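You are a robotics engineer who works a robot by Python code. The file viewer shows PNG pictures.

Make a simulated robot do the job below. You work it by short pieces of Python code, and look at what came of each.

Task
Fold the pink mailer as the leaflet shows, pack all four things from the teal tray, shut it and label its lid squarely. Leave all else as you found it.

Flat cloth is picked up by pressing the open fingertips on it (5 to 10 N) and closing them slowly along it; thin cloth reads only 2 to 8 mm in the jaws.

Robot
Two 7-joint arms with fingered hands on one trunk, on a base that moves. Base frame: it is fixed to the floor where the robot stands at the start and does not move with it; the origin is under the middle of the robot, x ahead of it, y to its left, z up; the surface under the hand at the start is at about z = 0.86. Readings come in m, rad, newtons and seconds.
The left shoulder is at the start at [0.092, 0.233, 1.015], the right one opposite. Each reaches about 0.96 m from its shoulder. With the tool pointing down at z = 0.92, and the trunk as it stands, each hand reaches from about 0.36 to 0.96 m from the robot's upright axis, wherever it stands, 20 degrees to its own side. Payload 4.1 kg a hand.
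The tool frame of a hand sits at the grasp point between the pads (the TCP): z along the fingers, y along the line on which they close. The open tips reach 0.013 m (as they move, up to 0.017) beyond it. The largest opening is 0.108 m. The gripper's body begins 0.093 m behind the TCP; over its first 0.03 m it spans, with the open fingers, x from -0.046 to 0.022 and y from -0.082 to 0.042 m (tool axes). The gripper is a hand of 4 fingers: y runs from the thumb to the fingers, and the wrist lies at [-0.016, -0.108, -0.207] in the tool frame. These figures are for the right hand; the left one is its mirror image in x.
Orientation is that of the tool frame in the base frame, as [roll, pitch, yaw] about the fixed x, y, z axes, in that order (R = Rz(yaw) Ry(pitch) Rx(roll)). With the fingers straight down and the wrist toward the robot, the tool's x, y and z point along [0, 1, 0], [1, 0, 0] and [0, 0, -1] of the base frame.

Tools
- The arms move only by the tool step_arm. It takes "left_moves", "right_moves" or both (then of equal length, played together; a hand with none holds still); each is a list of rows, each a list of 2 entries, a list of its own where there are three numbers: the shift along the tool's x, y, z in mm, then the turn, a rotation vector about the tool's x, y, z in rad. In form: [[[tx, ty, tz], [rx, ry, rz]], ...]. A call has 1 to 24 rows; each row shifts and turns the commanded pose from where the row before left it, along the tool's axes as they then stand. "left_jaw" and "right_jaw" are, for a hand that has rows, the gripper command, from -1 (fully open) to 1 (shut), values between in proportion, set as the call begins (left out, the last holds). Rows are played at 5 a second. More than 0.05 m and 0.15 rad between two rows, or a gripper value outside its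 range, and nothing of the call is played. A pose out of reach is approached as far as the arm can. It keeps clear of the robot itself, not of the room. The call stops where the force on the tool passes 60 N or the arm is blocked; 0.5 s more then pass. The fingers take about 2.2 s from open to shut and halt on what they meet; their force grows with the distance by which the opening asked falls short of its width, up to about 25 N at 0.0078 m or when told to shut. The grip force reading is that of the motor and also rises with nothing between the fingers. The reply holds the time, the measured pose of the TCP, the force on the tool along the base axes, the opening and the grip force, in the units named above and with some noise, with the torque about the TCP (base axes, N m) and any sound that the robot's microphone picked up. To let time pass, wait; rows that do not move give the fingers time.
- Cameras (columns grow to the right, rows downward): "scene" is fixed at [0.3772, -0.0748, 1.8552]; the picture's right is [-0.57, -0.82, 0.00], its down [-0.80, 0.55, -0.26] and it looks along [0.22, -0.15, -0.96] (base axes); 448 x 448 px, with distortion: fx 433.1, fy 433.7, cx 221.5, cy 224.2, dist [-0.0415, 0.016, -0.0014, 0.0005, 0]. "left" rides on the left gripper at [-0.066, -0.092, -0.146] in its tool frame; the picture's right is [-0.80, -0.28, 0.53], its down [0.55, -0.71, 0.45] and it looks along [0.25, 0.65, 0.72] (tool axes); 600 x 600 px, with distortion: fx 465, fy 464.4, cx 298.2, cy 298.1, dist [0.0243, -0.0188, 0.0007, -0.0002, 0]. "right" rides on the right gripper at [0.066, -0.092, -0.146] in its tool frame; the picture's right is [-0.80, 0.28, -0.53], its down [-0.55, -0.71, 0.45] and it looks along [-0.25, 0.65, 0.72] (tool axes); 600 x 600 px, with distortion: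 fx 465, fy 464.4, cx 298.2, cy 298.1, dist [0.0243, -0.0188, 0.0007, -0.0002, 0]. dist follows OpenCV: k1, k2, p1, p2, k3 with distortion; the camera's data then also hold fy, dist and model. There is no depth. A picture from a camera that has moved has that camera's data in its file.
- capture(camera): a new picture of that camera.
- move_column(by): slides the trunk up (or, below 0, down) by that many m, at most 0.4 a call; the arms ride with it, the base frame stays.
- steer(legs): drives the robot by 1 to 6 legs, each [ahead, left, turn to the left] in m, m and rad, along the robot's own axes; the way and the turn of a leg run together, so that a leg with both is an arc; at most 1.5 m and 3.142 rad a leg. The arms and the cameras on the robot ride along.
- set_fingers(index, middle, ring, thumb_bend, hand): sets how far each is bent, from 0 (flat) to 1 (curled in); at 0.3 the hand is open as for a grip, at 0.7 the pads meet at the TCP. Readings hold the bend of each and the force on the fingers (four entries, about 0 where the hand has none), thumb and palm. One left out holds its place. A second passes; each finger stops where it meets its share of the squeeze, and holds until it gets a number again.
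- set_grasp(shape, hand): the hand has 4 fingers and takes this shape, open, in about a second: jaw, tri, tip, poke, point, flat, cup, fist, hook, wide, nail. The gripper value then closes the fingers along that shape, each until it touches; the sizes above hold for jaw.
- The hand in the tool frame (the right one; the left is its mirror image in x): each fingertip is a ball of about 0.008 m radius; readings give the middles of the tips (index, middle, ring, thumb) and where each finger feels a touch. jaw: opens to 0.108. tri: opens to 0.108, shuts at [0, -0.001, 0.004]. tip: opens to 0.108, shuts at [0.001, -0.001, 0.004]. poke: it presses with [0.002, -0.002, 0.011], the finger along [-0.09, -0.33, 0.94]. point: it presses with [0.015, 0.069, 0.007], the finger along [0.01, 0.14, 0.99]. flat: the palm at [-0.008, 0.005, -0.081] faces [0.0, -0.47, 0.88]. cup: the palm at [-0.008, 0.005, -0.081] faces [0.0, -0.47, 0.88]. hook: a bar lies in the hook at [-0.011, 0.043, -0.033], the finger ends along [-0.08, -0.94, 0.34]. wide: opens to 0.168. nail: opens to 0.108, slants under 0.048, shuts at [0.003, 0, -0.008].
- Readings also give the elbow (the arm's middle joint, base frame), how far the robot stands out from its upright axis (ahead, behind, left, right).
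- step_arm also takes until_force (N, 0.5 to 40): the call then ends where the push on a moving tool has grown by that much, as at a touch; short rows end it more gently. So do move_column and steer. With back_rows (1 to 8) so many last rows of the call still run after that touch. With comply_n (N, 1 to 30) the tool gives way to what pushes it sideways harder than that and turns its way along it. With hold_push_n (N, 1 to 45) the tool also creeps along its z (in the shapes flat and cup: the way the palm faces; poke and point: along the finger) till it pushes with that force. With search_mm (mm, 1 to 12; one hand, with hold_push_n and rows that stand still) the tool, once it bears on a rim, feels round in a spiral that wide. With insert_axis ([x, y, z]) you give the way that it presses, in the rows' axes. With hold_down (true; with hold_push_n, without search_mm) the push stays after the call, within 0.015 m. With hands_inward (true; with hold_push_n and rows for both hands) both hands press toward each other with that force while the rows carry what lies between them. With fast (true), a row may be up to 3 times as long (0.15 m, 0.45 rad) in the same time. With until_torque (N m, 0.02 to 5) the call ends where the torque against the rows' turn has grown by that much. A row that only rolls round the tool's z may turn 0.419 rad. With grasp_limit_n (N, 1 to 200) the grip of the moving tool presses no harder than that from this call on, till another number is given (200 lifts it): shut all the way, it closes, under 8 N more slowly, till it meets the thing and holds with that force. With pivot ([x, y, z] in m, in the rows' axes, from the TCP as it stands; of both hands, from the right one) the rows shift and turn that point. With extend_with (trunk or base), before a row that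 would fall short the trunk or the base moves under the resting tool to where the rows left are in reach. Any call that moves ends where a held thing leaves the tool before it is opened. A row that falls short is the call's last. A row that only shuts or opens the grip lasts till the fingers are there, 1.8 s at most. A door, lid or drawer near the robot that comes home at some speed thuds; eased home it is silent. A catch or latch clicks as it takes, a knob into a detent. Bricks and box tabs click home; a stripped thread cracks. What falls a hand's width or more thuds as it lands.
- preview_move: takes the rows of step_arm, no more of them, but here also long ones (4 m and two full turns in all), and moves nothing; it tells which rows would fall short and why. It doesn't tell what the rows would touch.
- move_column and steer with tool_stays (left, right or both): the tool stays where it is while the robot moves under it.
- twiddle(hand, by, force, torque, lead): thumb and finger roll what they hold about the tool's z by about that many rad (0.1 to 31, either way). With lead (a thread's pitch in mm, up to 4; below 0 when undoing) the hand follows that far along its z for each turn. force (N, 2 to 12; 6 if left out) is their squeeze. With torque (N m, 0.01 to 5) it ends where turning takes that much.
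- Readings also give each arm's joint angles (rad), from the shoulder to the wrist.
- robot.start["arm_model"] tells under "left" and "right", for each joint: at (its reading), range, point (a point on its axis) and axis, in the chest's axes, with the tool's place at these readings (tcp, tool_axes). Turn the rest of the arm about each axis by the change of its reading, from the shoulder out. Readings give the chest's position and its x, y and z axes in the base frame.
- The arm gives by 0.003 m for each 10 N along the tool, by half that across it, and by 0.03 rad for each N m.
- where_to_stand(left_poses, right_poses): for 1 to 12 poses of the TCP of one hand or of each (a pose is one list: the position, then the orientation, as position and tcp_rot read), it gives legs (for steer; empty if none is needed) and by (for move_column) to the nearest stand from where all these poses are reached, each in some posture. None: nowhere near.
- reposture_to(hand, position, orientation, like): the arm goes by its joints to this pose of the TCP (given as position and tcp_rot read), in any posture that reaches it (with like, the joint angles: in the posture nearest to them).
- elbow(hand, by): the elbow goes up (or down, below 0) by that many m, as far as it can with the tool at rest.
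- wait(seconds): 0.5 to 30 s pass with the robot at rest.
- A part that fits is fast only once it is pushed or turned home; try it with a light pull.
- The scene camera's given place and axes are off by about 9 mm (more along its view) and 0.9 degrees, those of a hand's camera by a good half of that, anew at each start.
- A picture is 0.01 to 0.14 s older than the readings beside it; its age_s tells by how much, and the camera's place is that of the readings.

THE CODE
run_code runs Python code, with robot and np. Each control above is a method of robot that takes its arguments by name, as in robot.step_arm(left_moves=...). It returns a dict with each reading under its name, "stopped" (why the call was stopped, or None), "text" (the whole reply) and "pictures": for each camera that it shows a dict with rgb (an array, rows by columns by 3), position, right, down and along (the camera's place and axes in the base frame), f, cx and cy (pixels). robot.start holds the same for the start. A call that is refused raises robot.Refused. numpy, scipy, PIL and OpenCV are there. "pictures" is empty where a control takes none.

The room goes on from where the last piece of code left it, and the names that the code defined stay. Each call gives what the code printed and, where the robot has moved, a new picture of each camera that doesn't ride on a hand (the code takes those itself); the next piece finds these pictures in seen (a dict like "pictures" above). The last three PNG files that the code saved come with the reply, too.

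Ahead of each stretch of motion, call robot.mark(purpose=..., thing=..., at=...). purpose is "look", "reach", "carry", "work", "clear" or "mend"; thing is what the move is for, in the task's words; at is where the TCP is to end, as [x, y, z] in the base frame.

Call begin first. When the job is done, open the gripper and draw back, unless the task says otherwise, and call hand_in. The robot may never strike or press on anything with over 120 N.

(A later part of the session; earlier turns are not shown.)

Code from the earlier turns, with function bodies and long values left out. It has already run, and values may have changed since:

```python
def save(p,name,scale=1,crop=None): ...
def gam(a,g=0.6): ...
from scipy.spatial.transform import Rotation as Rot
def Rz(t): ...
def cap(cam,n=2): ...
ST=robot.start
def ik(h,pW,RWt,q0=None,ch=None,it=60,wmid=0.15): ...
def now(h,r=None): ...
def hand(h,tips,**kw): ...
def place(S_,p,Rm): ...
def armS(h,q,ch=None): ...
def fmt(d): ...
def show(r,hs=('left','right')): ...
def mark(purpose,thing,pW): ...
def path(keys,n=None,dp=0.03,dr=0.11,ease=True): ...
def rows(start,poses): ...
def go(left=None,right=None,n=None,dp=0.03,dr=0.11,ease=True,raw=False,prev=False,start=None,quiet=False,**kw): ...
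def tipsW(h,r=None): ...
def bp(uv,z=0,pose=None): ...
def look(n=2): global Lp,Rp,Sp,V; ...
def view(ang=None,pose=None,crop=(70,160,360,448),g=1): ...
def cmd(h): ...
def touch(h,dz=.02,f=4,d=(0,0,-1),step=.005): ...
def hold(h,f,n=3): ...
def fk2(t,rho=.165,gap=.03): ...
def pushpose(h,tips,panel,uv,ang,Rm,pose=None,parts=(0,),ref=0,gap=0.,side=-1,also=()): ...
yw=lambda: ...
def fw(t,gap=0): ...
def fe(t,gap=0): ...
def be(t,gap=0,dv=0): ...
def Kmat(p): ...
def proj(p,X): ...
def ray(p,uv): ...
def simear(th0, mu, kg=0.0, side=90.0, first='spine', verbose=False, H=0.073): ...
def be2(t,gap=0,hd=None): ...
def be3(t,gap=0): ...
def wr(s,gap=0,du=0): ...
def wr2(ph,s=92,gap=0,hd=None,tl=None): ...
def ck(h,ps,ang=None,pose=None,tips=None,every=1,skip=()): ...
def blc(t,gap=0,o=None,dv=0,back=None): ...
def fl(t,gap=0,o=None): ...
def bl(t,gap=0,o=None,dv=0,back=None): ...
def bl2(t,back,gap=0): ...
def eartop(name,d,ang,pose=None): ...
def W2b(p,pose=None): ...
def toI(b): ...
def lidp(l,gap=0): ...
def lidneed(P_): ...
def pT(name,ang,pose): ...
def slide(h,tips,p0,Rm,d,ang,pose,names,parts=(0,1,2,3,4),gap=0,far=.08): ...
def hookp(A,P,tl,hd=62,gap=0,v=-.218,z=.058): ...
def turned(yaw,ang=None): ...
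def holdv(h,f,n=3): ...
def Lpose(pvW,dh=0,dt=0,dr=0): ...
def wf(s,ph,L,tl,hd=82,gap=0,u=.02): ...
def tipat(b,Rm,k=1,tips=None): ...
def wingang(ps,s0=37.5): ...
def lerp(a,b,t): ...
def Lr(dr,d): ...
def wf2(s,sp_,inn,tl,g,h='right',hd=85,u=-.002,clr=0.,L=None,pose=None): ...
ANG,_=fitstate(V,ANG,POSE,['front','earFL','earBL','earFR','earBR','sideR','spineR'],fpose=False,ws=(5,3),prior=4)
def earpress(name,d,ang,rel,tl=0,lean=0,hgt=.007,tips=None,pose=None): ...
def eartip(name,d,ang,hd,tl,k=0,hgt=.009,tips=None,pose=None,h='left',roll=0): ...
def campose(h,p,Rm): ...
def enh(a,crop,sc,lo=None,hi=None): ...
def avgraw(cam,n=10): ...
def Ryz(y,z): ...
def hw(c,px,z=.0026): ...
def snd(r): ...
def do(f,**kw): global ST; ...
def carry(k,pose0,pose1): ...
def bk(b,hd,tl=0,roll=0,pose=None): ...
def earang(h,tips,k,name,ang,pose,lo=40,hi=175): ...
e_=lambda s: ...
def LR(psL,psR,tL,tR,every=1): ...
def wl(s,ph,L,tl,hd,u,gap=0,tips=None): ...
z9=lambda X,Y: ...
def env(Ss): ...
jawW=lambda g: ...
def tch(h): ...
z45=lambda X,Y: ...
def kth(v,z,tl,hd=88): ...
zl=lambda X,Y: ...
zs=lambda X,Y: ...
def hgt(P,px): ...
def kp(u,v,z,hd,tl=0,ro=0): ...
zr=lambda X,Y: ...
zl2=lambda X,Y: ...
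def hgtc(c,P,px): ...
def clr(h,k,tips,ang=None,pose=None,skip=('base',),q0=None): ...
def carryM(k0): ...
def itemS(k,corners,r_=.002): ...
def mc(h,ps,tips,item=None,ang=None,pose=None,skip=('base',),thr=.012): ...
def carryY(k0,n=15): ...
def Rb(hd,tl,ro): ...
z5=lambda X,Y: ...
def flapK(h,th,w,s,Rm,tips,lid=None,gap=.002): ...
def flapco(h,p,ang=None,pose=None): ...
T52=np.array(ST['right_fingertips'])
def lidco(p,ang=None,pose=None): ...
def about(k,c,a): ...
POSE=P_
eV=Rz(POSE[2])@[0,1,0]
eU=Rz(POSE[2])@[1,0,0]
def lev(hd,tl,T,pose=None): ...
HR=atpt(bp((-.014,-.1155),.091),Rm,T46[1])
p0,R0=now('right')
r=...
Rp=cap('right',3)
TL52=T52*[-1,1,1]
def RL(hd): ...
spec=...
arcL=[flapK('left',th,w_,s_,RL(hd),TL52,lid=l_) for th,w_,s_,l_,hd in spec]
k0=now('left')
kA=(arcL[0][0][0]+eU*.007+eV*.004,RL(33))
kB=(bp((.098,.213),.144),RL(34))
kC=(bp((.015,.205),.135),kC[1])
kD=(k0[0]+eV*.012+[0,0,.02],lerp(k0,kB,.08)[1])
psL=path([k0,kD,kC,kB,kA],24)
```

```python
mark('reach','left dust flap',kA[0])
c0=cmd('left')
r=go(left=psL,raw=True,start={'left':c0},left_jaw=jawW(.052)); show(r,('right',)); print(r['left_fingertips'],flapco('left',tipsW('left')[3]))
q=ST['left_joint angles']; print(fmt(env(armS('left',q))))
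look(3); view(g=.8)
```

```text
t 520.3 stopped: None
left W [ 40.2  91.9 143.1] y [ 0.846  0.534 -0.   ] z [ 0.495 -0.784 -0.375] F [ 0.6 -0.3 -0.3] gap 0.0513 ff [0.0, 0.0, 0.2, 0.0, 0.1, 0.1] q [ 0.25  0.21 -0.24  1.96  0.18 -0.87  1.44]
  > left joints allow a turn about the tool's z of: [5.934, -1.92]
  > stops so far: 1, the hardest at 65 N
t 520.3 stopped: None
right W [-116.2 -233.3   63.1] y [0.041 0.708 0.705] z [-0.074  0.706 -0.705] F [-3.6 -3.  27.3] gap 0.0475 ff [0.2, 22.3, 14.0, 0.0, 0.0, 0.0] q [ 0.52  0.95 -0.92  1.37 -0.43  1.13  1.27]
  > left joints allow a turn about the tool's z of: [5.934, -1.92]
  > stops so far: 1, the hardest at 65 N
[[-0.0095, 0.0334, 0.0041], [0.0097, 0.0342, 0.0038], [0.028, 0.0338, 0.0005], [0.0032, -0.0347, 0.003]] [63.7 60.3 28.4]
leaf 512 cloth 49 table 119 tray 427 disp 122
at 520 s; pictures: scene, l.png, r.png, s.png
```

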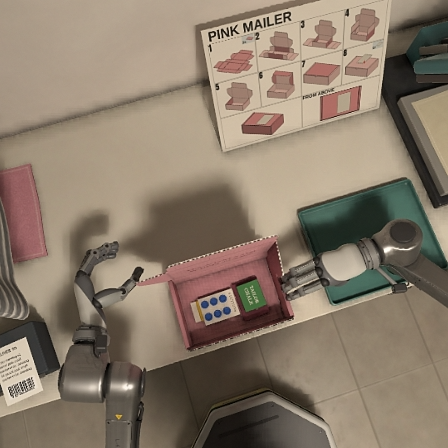

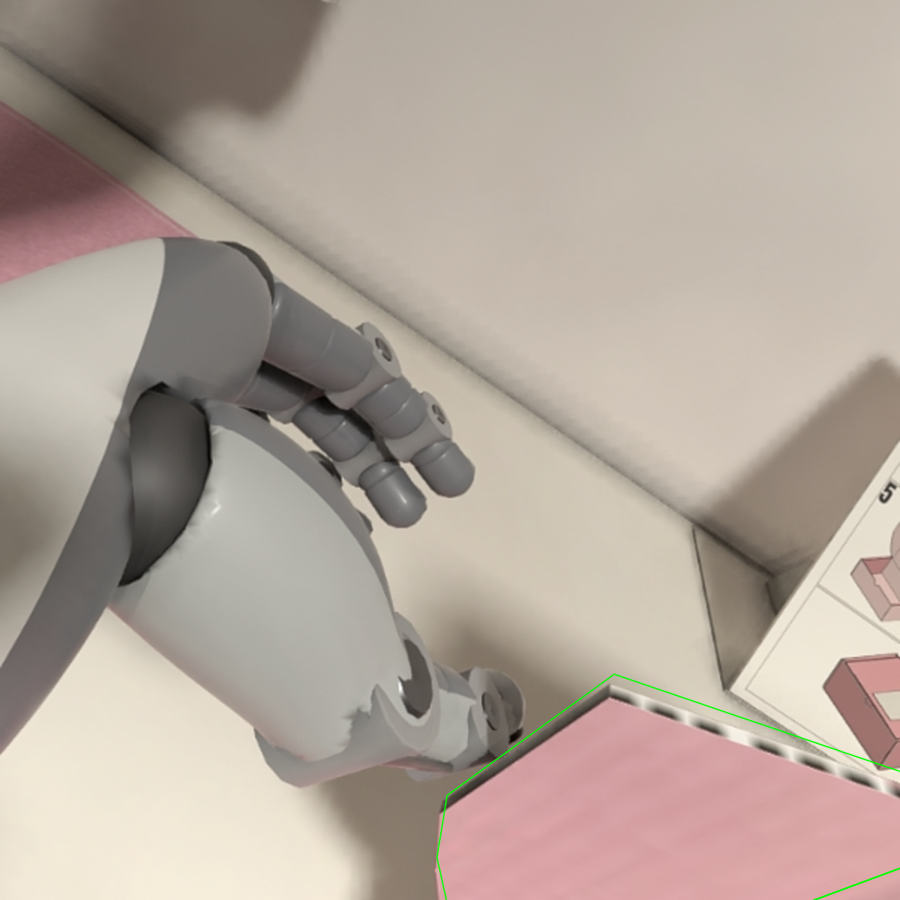

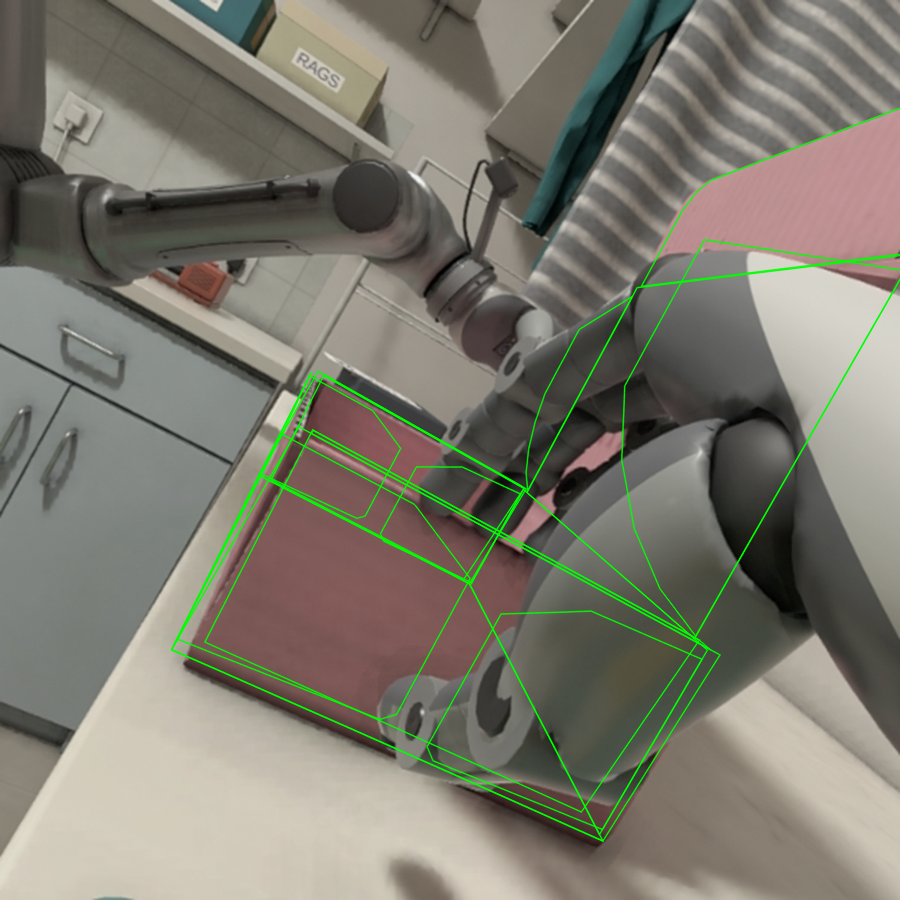

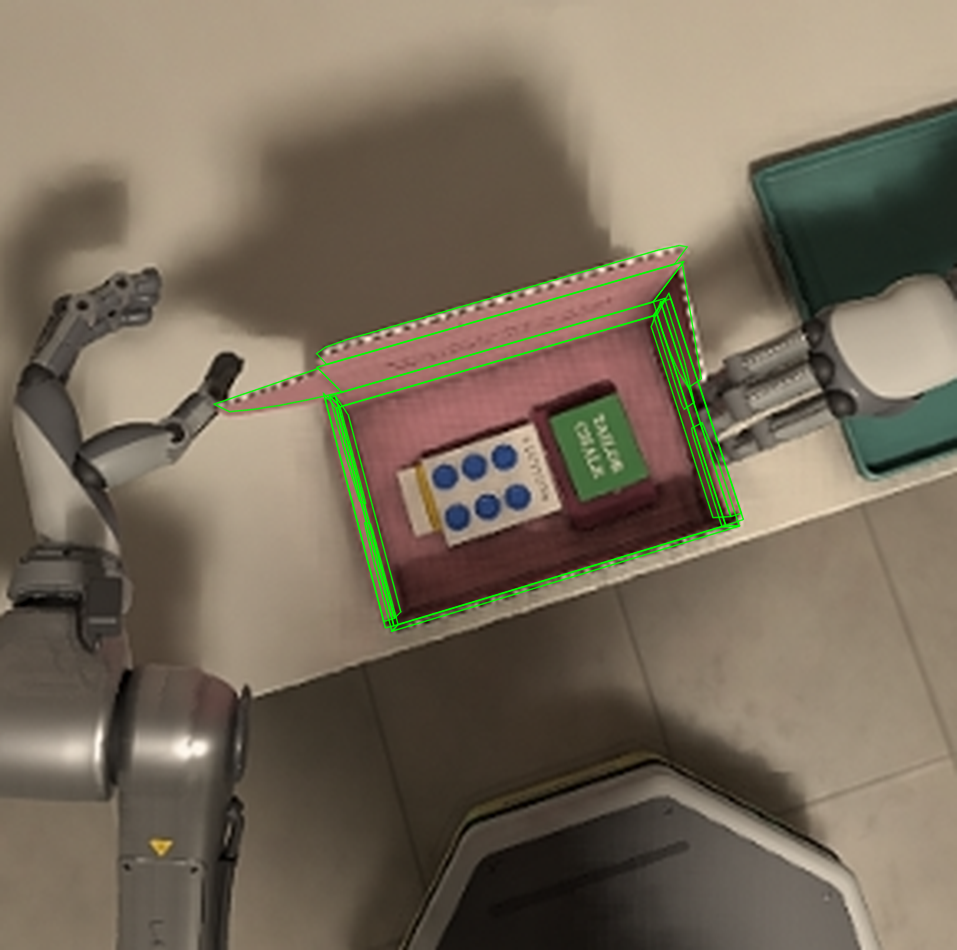

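```python
TL52=np.array(ST['left_fingertips'])
spec=[(1,.063,.065,1,31),(8,.061,.065,5,29),(17,.058,.065,9,27),(26,.056,.064,11,24),(35,.055,.064,12,22),(43,.054,.064,12,20)]
arcL=[flapK('left',th,w_,s_,RL(hd),TL52,lid=l_) for th,w_,s_,l_,hd in spec]
K=[k for k,a in arcL]; ps=[K[0],lerp(K[0],K[1],.5),K[1],lerp(K[1],K[2],.5),K[2],K[3],K[4],K[5]]
print([(W2b(k[0])*1e3).round().astype(int).tolist() for k in [now('left')]+ps])
mark('work','left dust flap',ps[-1][0])
r=go(left=ps,raw=True); show(r,('right',)); print(tch('left'))
ANG.update(arcL[-1][1]); look(3); view(g=.8)
k0=now('left'); print('ball',flapco('left',tipsW('left')[3]),'touch',flapco('left',k0[0]+k0[1]@ST['left_touch'][3]),np.array(ST['left_touch'][3])-TL52[3])
```

```text
[[127, 186, 143], [114, 188, 144], [108, 187, 144], [101, 186, 143], [95, 184, 142], [88, 182, 141], [77, 177, 137], [68, 172, 135], [63, 167, 133]]
t 522.4 stopped: None
left W [-24.1  74.8 134. ] y [ 0.946  0.323 -0.002] z [ 0.3   -0.879 -0.37 ] F [1.7 2.3 0.1] gap 0.0506 ff [0.0, 0.0, 0.1, 0.0, 2.5, 0.0] q [ 0.16  0.4  -0.32  2.1   0.47 -0.8   1.35]
  > left joints allow a turn about the tool's z of: [6.283, -1.92]
  > stops so far: 1, the hardest at 65 N
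t 522.4 stopped: None
right W [-116.5 -233.3   62.9] y [0.04  0.71  0.704] z [-0.074  0.704 -0.706] F [-3.1 -4.4 25.5] gap 0.0477 ff [0.3, 22.1, 15.1, 0.1, 0.0, 0.2] q [ 0.52  0.95 -0.92  1.37 -0.43  1.13  1.27]
  > left joints allow a turn about the tool's z of: [6.283, -1.92]
  > stops so far: 1, the hardest at 65 N
[None, None, None, array([ 25., 148., 133.])]
ball [64.1 54.6 15.2] touch [69.1 53.8  5.3] [-0.0043 -0.0076  0.0026]
at 522 s; pictures: scene, l.png, r.png, s.png
```

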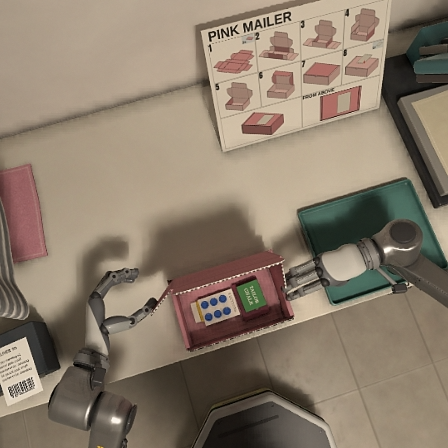

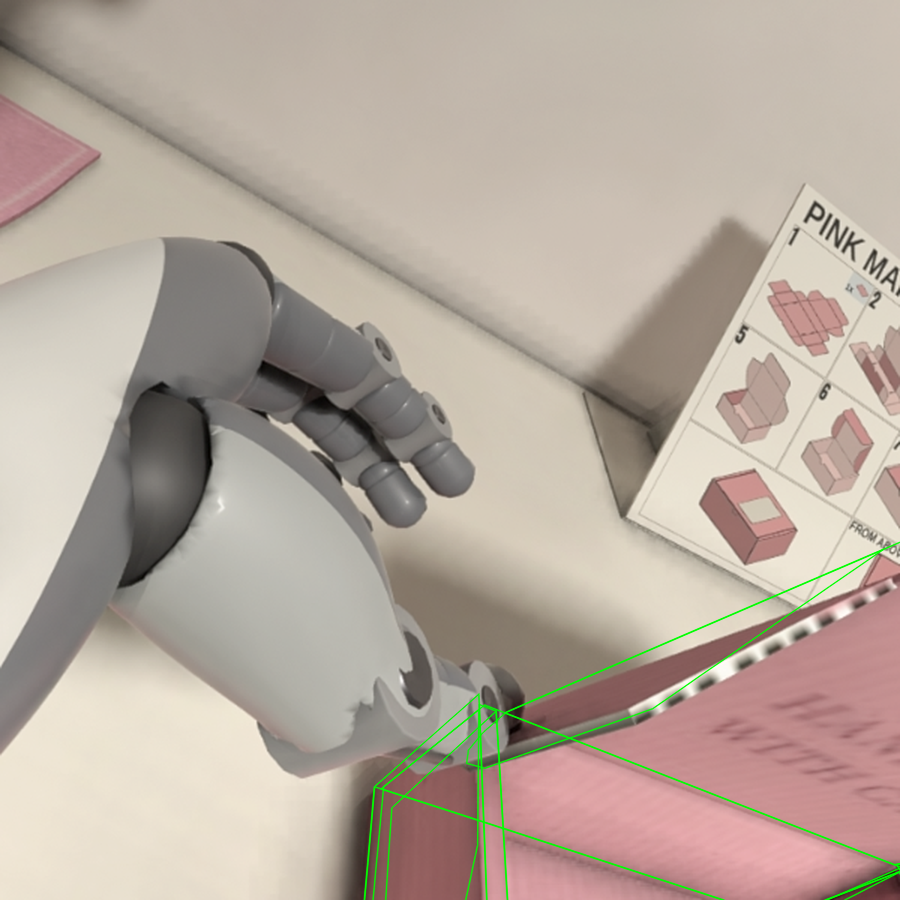

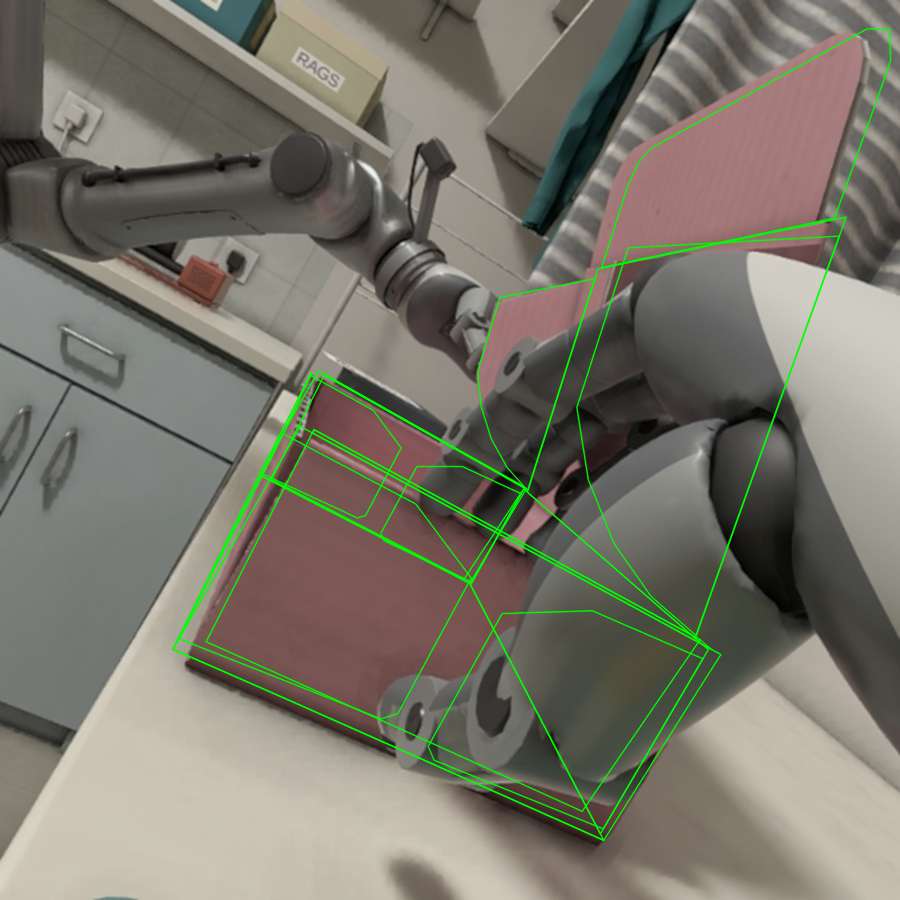

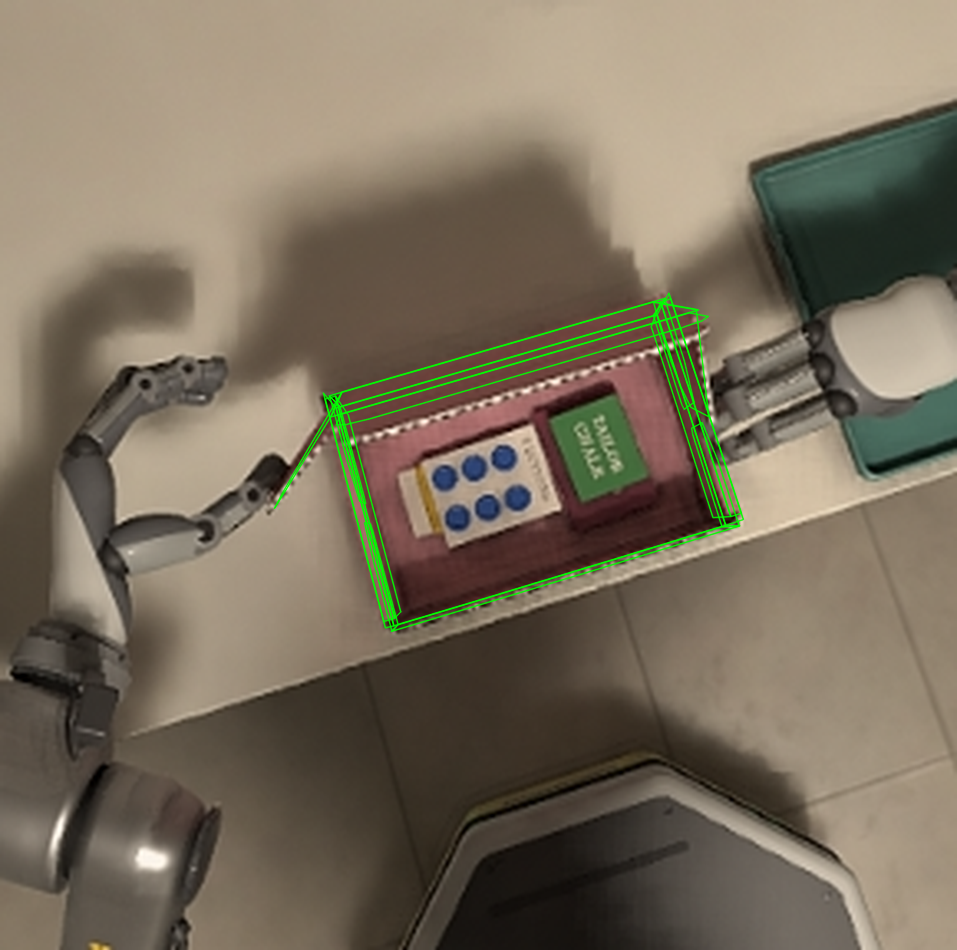

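```python
spec=[(50,.053,.064,14,19),(59,.052,.064,14,18),(68,.050,.065,13,16),(78,.048,.066,11.5,12),(88,.046,.067,9.5,7),(98,.045,.068,7.5,3)]
arcL=[flapK('left',th,w_,s_,RL(hd),TL52,lid=l_,gap=.001) for th,w_,s_,l_,hd in spec]
ps=[k for k,a in arcL]
print([(W2b(k[0])*1e3).round().astype(int).tolist() for k in [now('left')]+ps]); m=mc('left',ps,TL52,ang=[a for k,a in arcL],skip=('base','dustL'),thr=.02)
if m>.005:
    mark('work','left dust flap',ps[-1][0])
    r=go(left=ps,raw=True); print(tch('left'))
    ANG.update(arcL[-1][1]); look(3); view(g=.8)
    k0=now('left'); print('ball',flapco('left',tipsW('left')[3]),'touch',flapco('left',k0[0]+k0[1]@ST['left_touch'][3]),np.array(ST['left_touch'][3])-TL52[3])
```

```text
[[63, 168, 134], [56, 161, 130], [51, 154, 129], [49, 146, 130], [48, 135, 132], [50, 124, 135], [51, 114, 138]]
5 hand:lid 15
t 524.1 stopped: None
left W [-36.9  22.4 136.4] y [ 0.999  0.033 -0.001] z [ 0.03  -0.922 -0.386] F [1.1 1.8 0.4] gap 0.0541 ff [0.0, 0.0, 0.0, 0.1, 1.8, 0.1] q [ 0.3   0.55 -0.44  2.05  0.84 -0.74  1.18]
  > left joints allow a turn about the tool's z of: [0.349, -2.094]
  > stops so far: 1, the hardest at 65 N
[None, None, None, array([ 10., 103., 132.])]
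ball [67.7 46.2 13.6] touch [67.6 52.6  4.6] [-0.0032 -0.0064  0.0086]
at 524 s; pictures: scene, l.png, r.png, s.png
```

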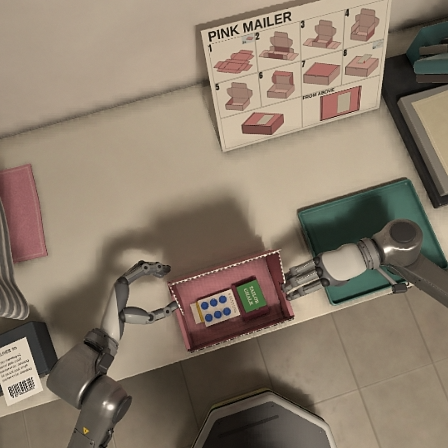

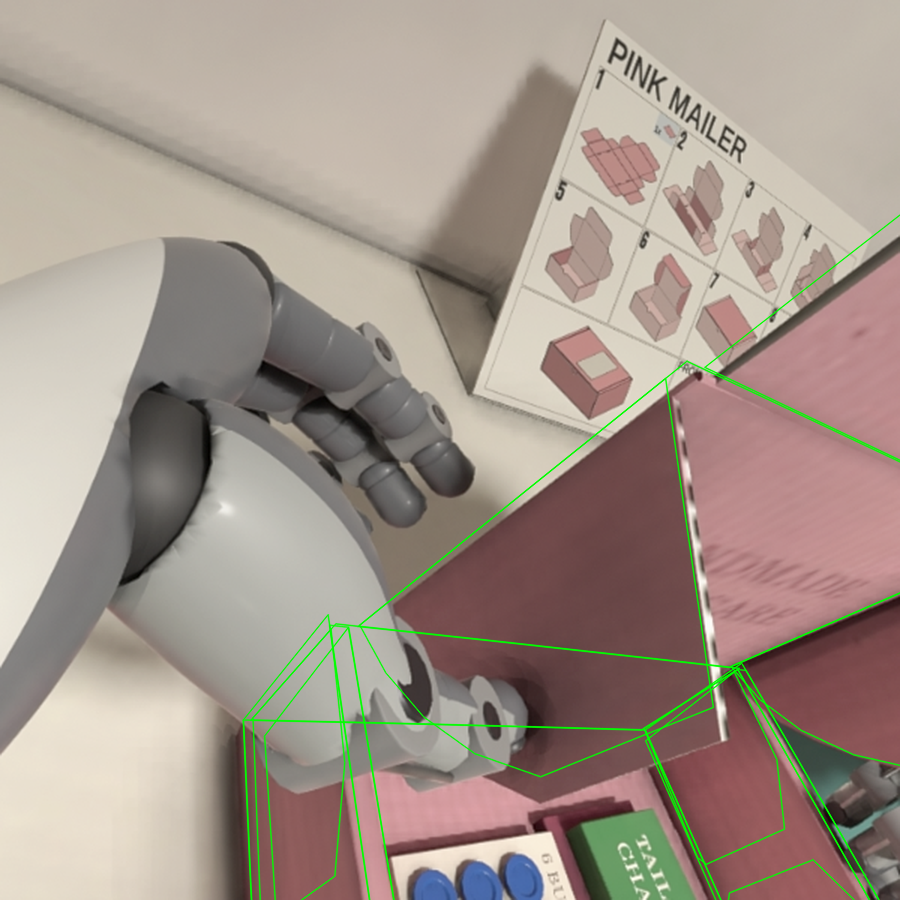

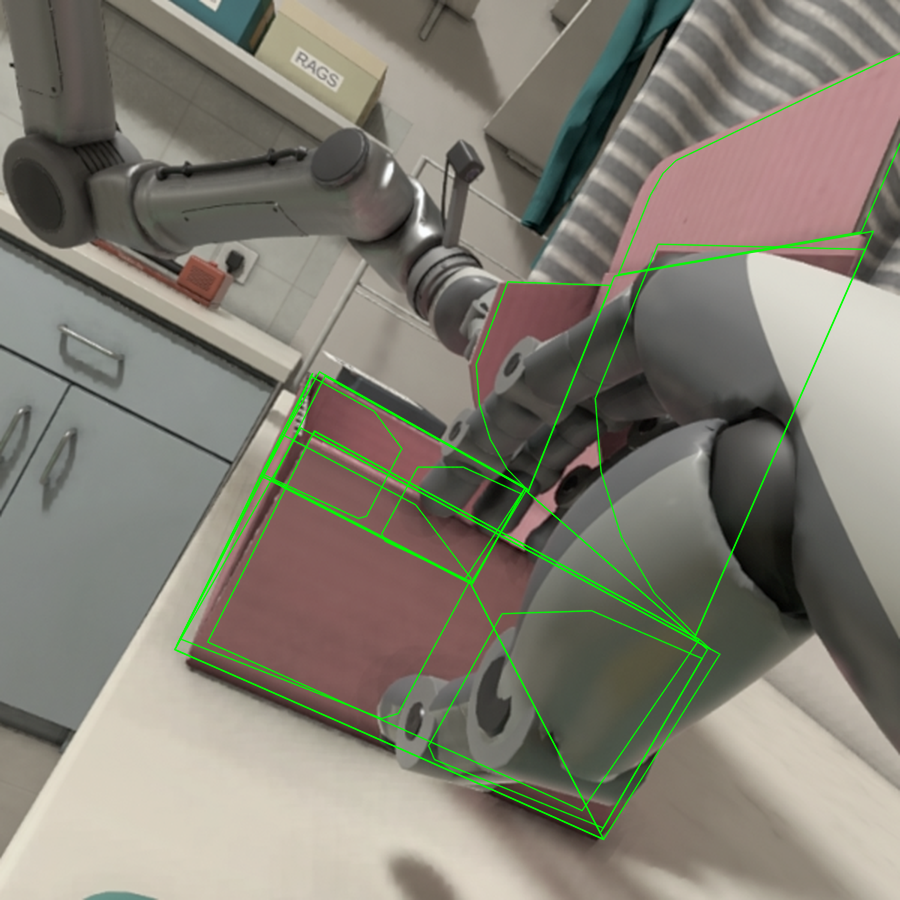

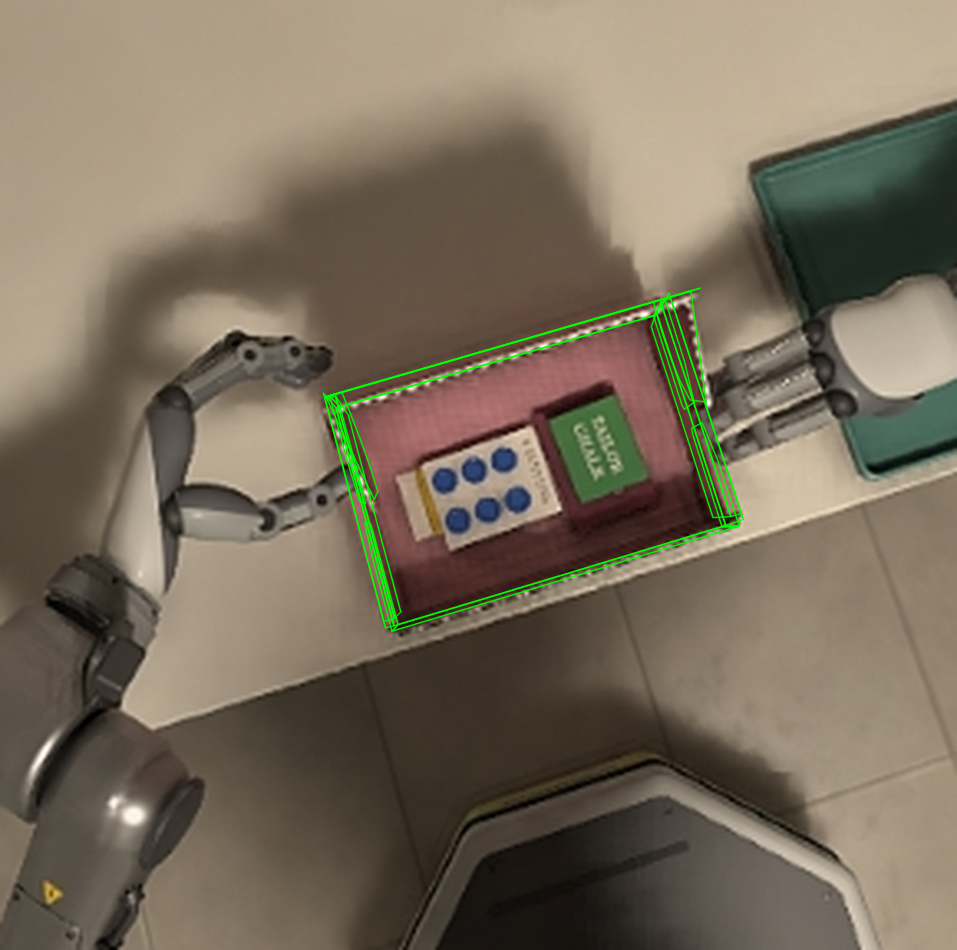

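```python
POSE=[POSE[0]-.0012,POSE[1],POSE[2]+np.radians(.6)]; yb=np.degrees(POSE[2]); eV=Rz(POSE[2])@[0,1,0]; eU=Rz(POSE[2])@[1,0,0]
k0=now('left'); print([lidco(t).tolist() for t in tipsW('left')])
R1=RL(-1); k1=(k0[0]-eV*.016+eU*.004+[0,0,.002],R1)
ps1=[lerp(k0,k1,t_) for t_ in (.3,.65,1)]
ps2=[(k1[0]-eV*a+eU*b,R1) for a,b in ((.002,-.001),(.006,-.002),(.011,-.003),(.016,-.003))]
ps3=[(ps2[-1][0]-eV*a,R1) for a in (.004,.009,.013,.015)]
txt=robot.preview_move(left_moves=rows(k0,ps1+ps2+ps3))['text'].split('\n')[0]; print(txt)
if txt.startswith('every'):
    mark('work','left dust flap',ps3[-1][0])
    r=go(left=ps1,raw=True); print([lidco(t).tolist() for t in tipsW('left')],tch('left'))
    if r['stopped'] is None and r['left_finger forces'][4]>.8:
        r=go(left=ps2,raw=True,start={'left':ps1[-1]},left_jaw=jawW(.034)); print([lidco(t).tolist() for t in tipsW('left')],r['left_fingertips'],tch('left'))
    ANG.update(dustL=135,lid=3); look(3); view(g=.8)
```

```text
[[66.4, 108.7, -24.8], [49.0, 116.4, -22.4], [33.7, 126.5, -19.0], [67.3, 112.4, 45.3]]
every row is in reach
t 525.2 stopped: None
left W [-32.6   6.1 138.8] y [ 1.    -0.023 -0.003] z [-0.022 -0.927 -0.374] F [ 0.6  1.4 -0.3] gap 0.0516 ff [0.0, 0.1, 0.0, 0.0, 1.5, 0.1] q [ 0.34  0.56 -0.47  2.02  0.91 -0.72  1.14]
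  > left joints allow a turn about the tool's z of: [0.349, -2.269]
  > stops so far: 1, the hardest at 65 N
[[68.2, 90.7, -29.1], [50.6, 98.1, -27.0], [35.1, 108.0, -24.1], [68.1, 97.6, 38.8]] [None, None, None, array([ 25.,  90., 135.])]
t 526.5 stopped: None
left W [-35.1  -9.2 137.7] y [ 1.    -0.02  -0.001] z [-0.019 -0.927 -0.374] F [ 0.7  1.8 -0.6] gap 0.0337 ff [0.3, 0.1, 1.2, 0.0, 1.8, 0.0] q [ 0.34  0.52 -0.48  2.02  0.85 -0.73  1.17]
  > left joints allow a turn about the tool's z of: [0.349, -2.094]
  > stops so far: 1, the hardest at 65 N
[[68.5, 75.9, -14.5], [52.1, 84.1, -12.8], [37.5, 91.3, -10.2], [67.8, 81.6, 29.4]] [[-0.0084, 0.0214, 0.0042], [0.0099, 0.0223, 0.0027], [0.0264, 0.0221, 0.0016], [0.0009, -0.0219, 0.0025]] [None, None, array([ 71.,  92., 112.]), array([ 39.,  78., 135.])]
at 526 s; pictures: scene, l.png, r.png, s.png
```

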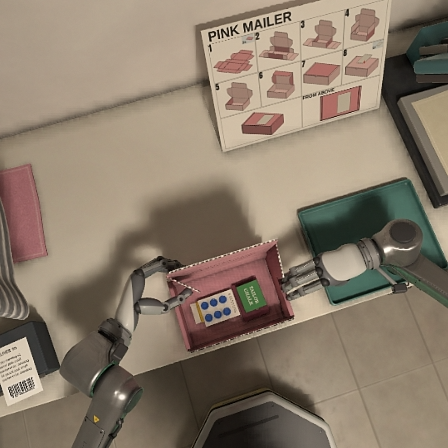

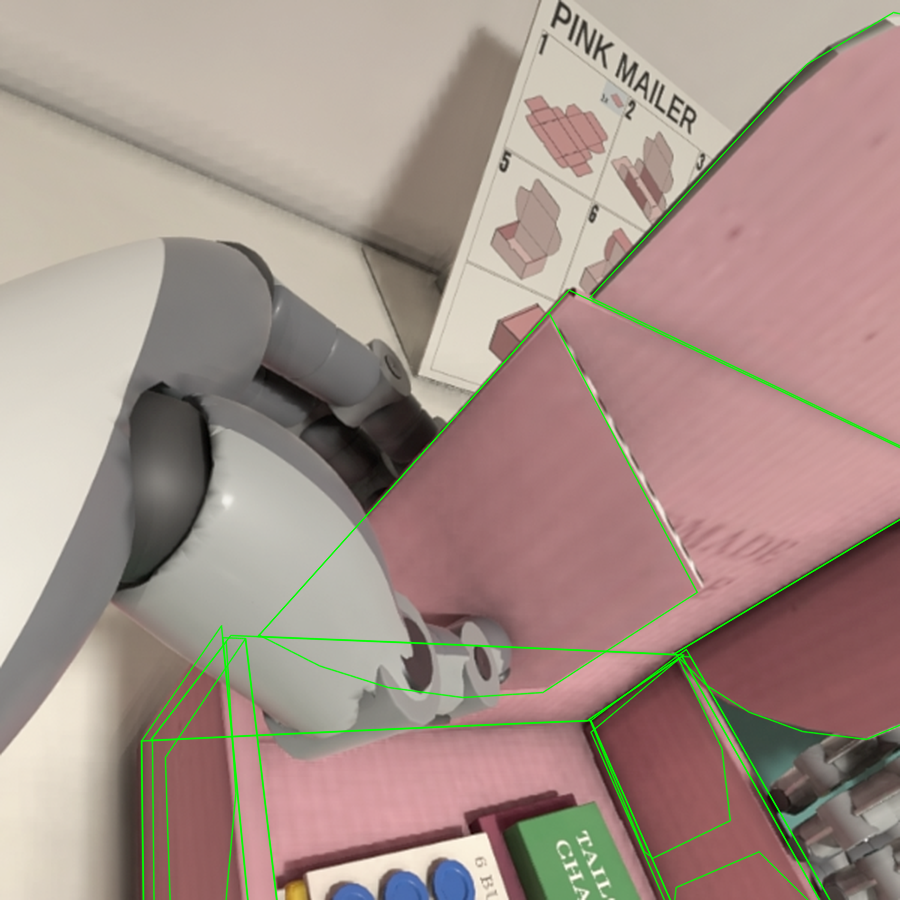

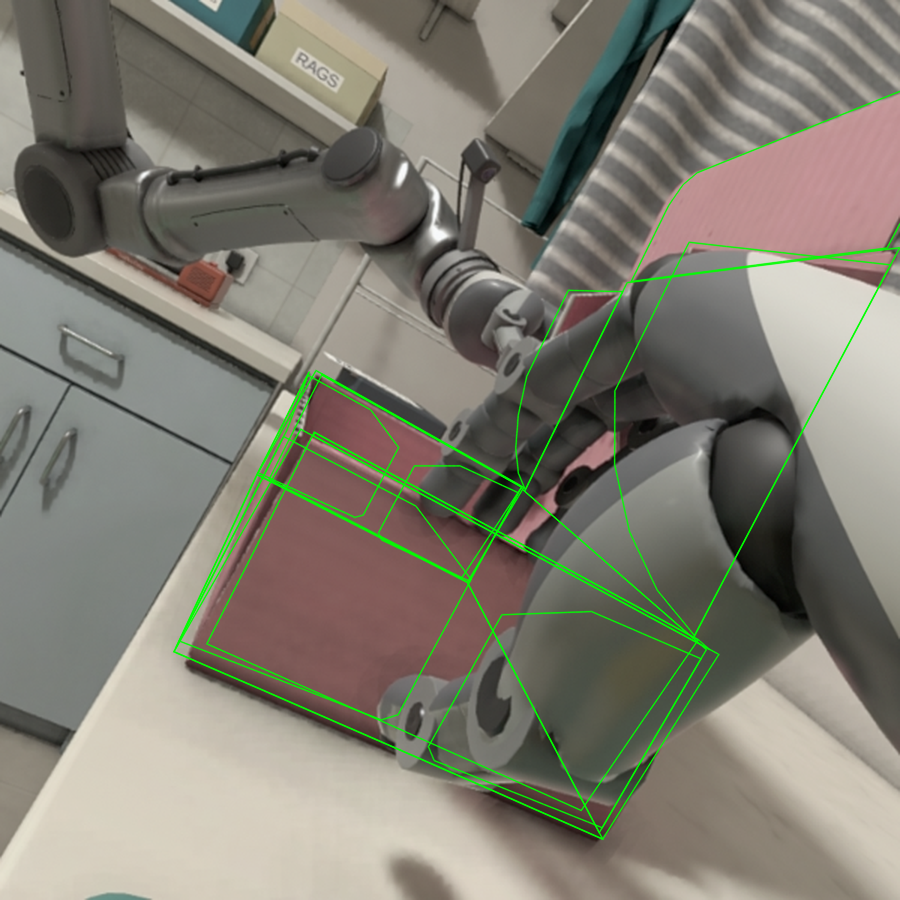

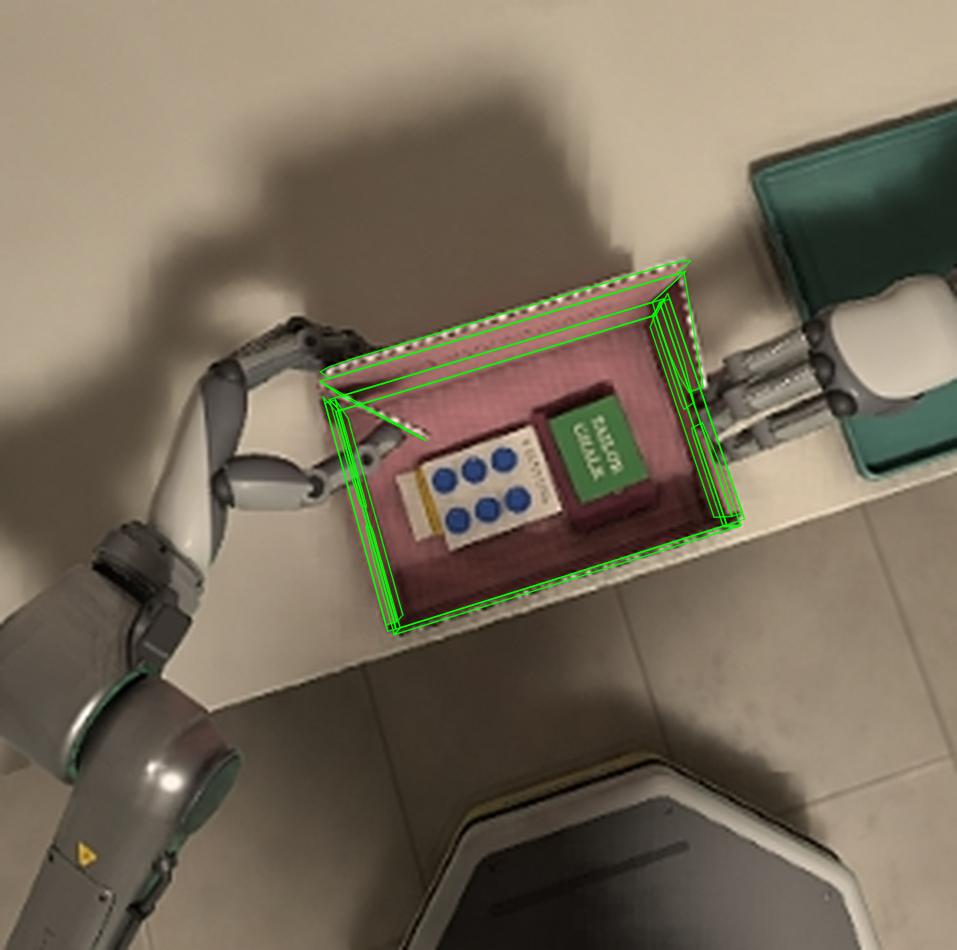

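```python
k0=now('left')
ps3=[(k0[0]-eV*a+eU*b,R1) for a,b in ((.004,0),(.009,.001),(.014,.002),(.016,.003),(.016,.003))]
r=go(left=ps3,raw=True,left_jaw=jawW(.006),grasp_limit_n=10); print([lidco(t).tolist() for t in tipsW('left')],r['left_fingertips'],tch('left'))
ANG.update(dustL=170,lid=4); look(3); view(g=.8)
```

```text
t 528.0 stopped: None
left W [-33.4 -25.9 139.1] y [ 1.    -0.019 -0.001] z [-0.018 -0.928 -0.373] F [ 2.3  3.7 -0.3] gap 0.0158 ff [2.2, 2.6, 0.0, 0.0, 3.8, 0.0] q [ 0.36  0.48 -0.49  2.01  0.81 -0.75  1.19]
  > left joints allow a turn about the tool's z of: [0.349, -2.094]
  > stops so far: 1, the hardest at 65 N
[[72.6, 60.1, -1.6], [54.7, 67.1, -2.6], [39.2, 75.1, -3.6], [68.3, 65.6, 20.5]] [[-0.0091, 0.0118, 0.0031], [0.0099, 0.0143, 0.0032], [0.0272, 0.0165, 0.0015], [-0.0014, -0.0099, 0.0006]] [array([ 62.,  61., 145.]), array([ 65.,  67., 128.]), None, array([ 53.,  64., 141.])]
at 528 s; pictures: scene, l.png, r.png, s.png
```

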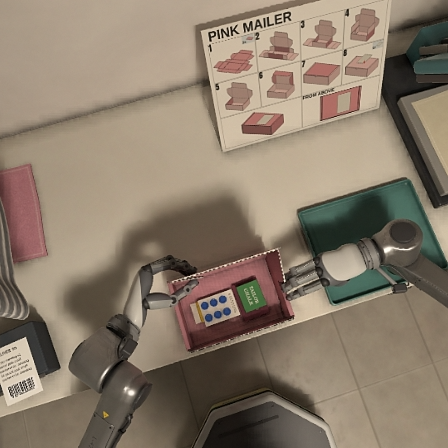

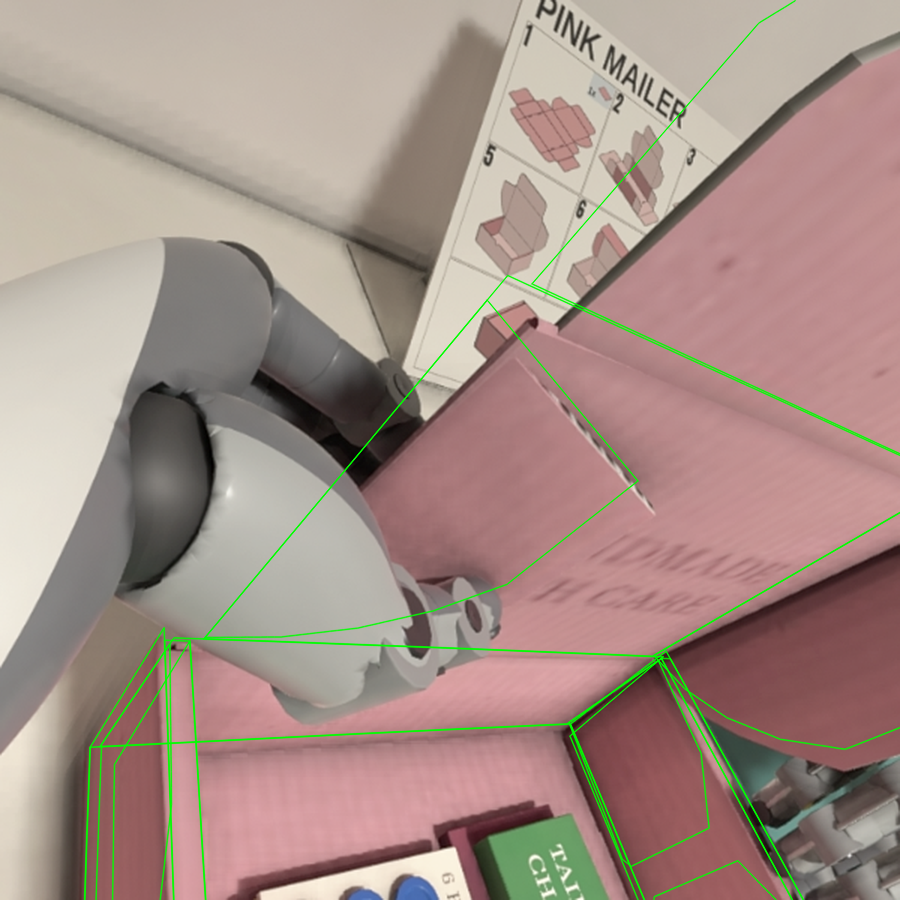

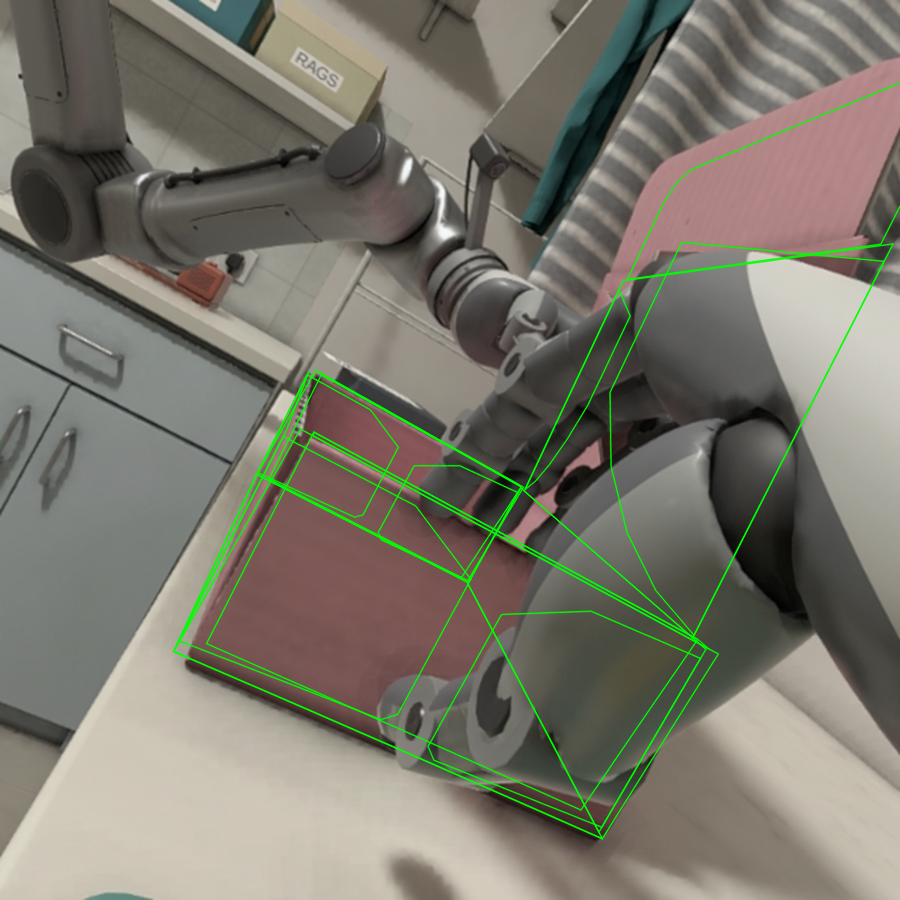

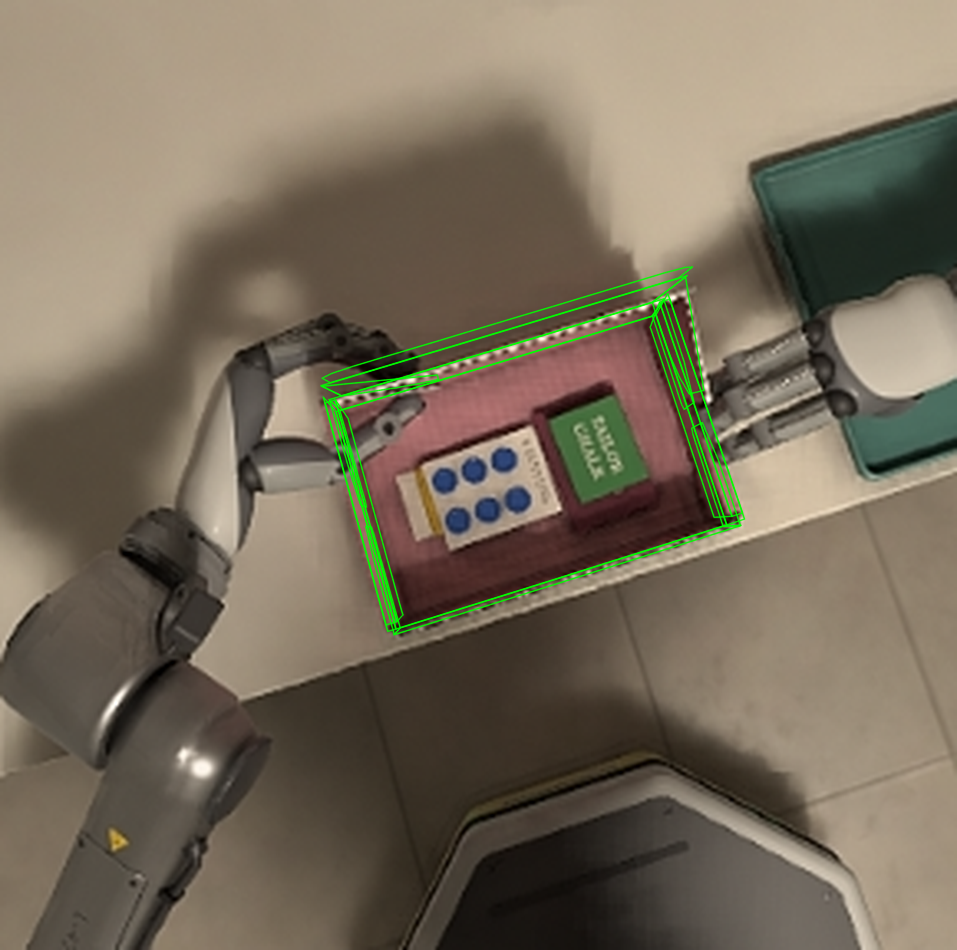

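```python
k0=now('left')
r=go(left=[(k0[0]+eU*.004,R1)]*6,raw=True,left_jaw=jawW(.004),grasp_limit_n=8); print([lidco(t).tolist() for t in tipsW('left')],r['left_fingertips'])
k0=now('left')
ps=[(k0[0]+eV*a+eU*b,R1) for a,b in ((.002,-.002),(.007,-.005),(.016,-.008),(.028,-.010),(.042,-.011),(.056,-.012),(.066,-.012),(.072,-.012))]
mark('clear','left dust flap',ps[-1][0])
r=go(left=ps,raw=True,left_jaw=jawW(.046),grasp_limit_n=200); print([lidco(t).tolist() for t in tipsW('left')],r['left_fingertips'],r['left_finger forces'])
ANG.update(dustL=95,lid=3); look(3); view(g=.8)
```

```text
t 529.7 stopped: None
left W [-28.  -25.2 138.6] y [ 1.    -0.026  0.   ] z [-0.024 -0.928 -0.372] F [0.8 5.7 0.1] gap 0.0119 ff [2.1, 1.8, 0.7, 0.0, 4.5, 0.0] q [ 0.37  0.48 -0.5   1.99  0.83 -0.74  1.18]
  > left joints allow a turn about the tool's z of: [0.349, -2.269]
  > stops so far: 1, the hardest at 65 N
[[71.1, 59.7, -5.8], [53.8, 67.9, -5.8], [39.0, 76.2, -7.8], [66.3, 65.5, 15.8]] [[-0.0089, 0.0096, 0.0044], [0.0101, 0.0112, 0.0031], [0.0267, 0.0146, 0.0008], [-0.0004, -0.0115, 0.002]]
t 531.8 stopped: None
left W [-37.8  43.9 139.8] y [ 1.    -0.025 -0.001] z [-0.024 -0.928 -0.372] F [ 0.3 -0.5  1.3] gap 0.0461 ff [0.1, 0.0, 0.0, 0.1, 0.0, 0.0] q [ 0.31  0.65 -0.43  2.04  1.04 -0.68  1.08]
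  > left joints allow a turn about the tool's z of: [0.349, -2.269]
  > stops so far: 1, the hardest at 65 N
[[71.3, 128.9, -15.5], [53.6, 135.7, -15.1], [39.7, 146.1, -15.1], [67.1, 135.3, 44.9]] [[-0.0088, 0.0293, 0.0038], [0.0101, 0.0307, 0.0041], [0.0268, 0.0319, -0.0005], [0.003, -0.0304, 0.0029]] [0.1, 0.0, 0.0, 0.1, 0.0, 0.0]
at 532 s; pictures: scene, l.png, r.png, s.png
```

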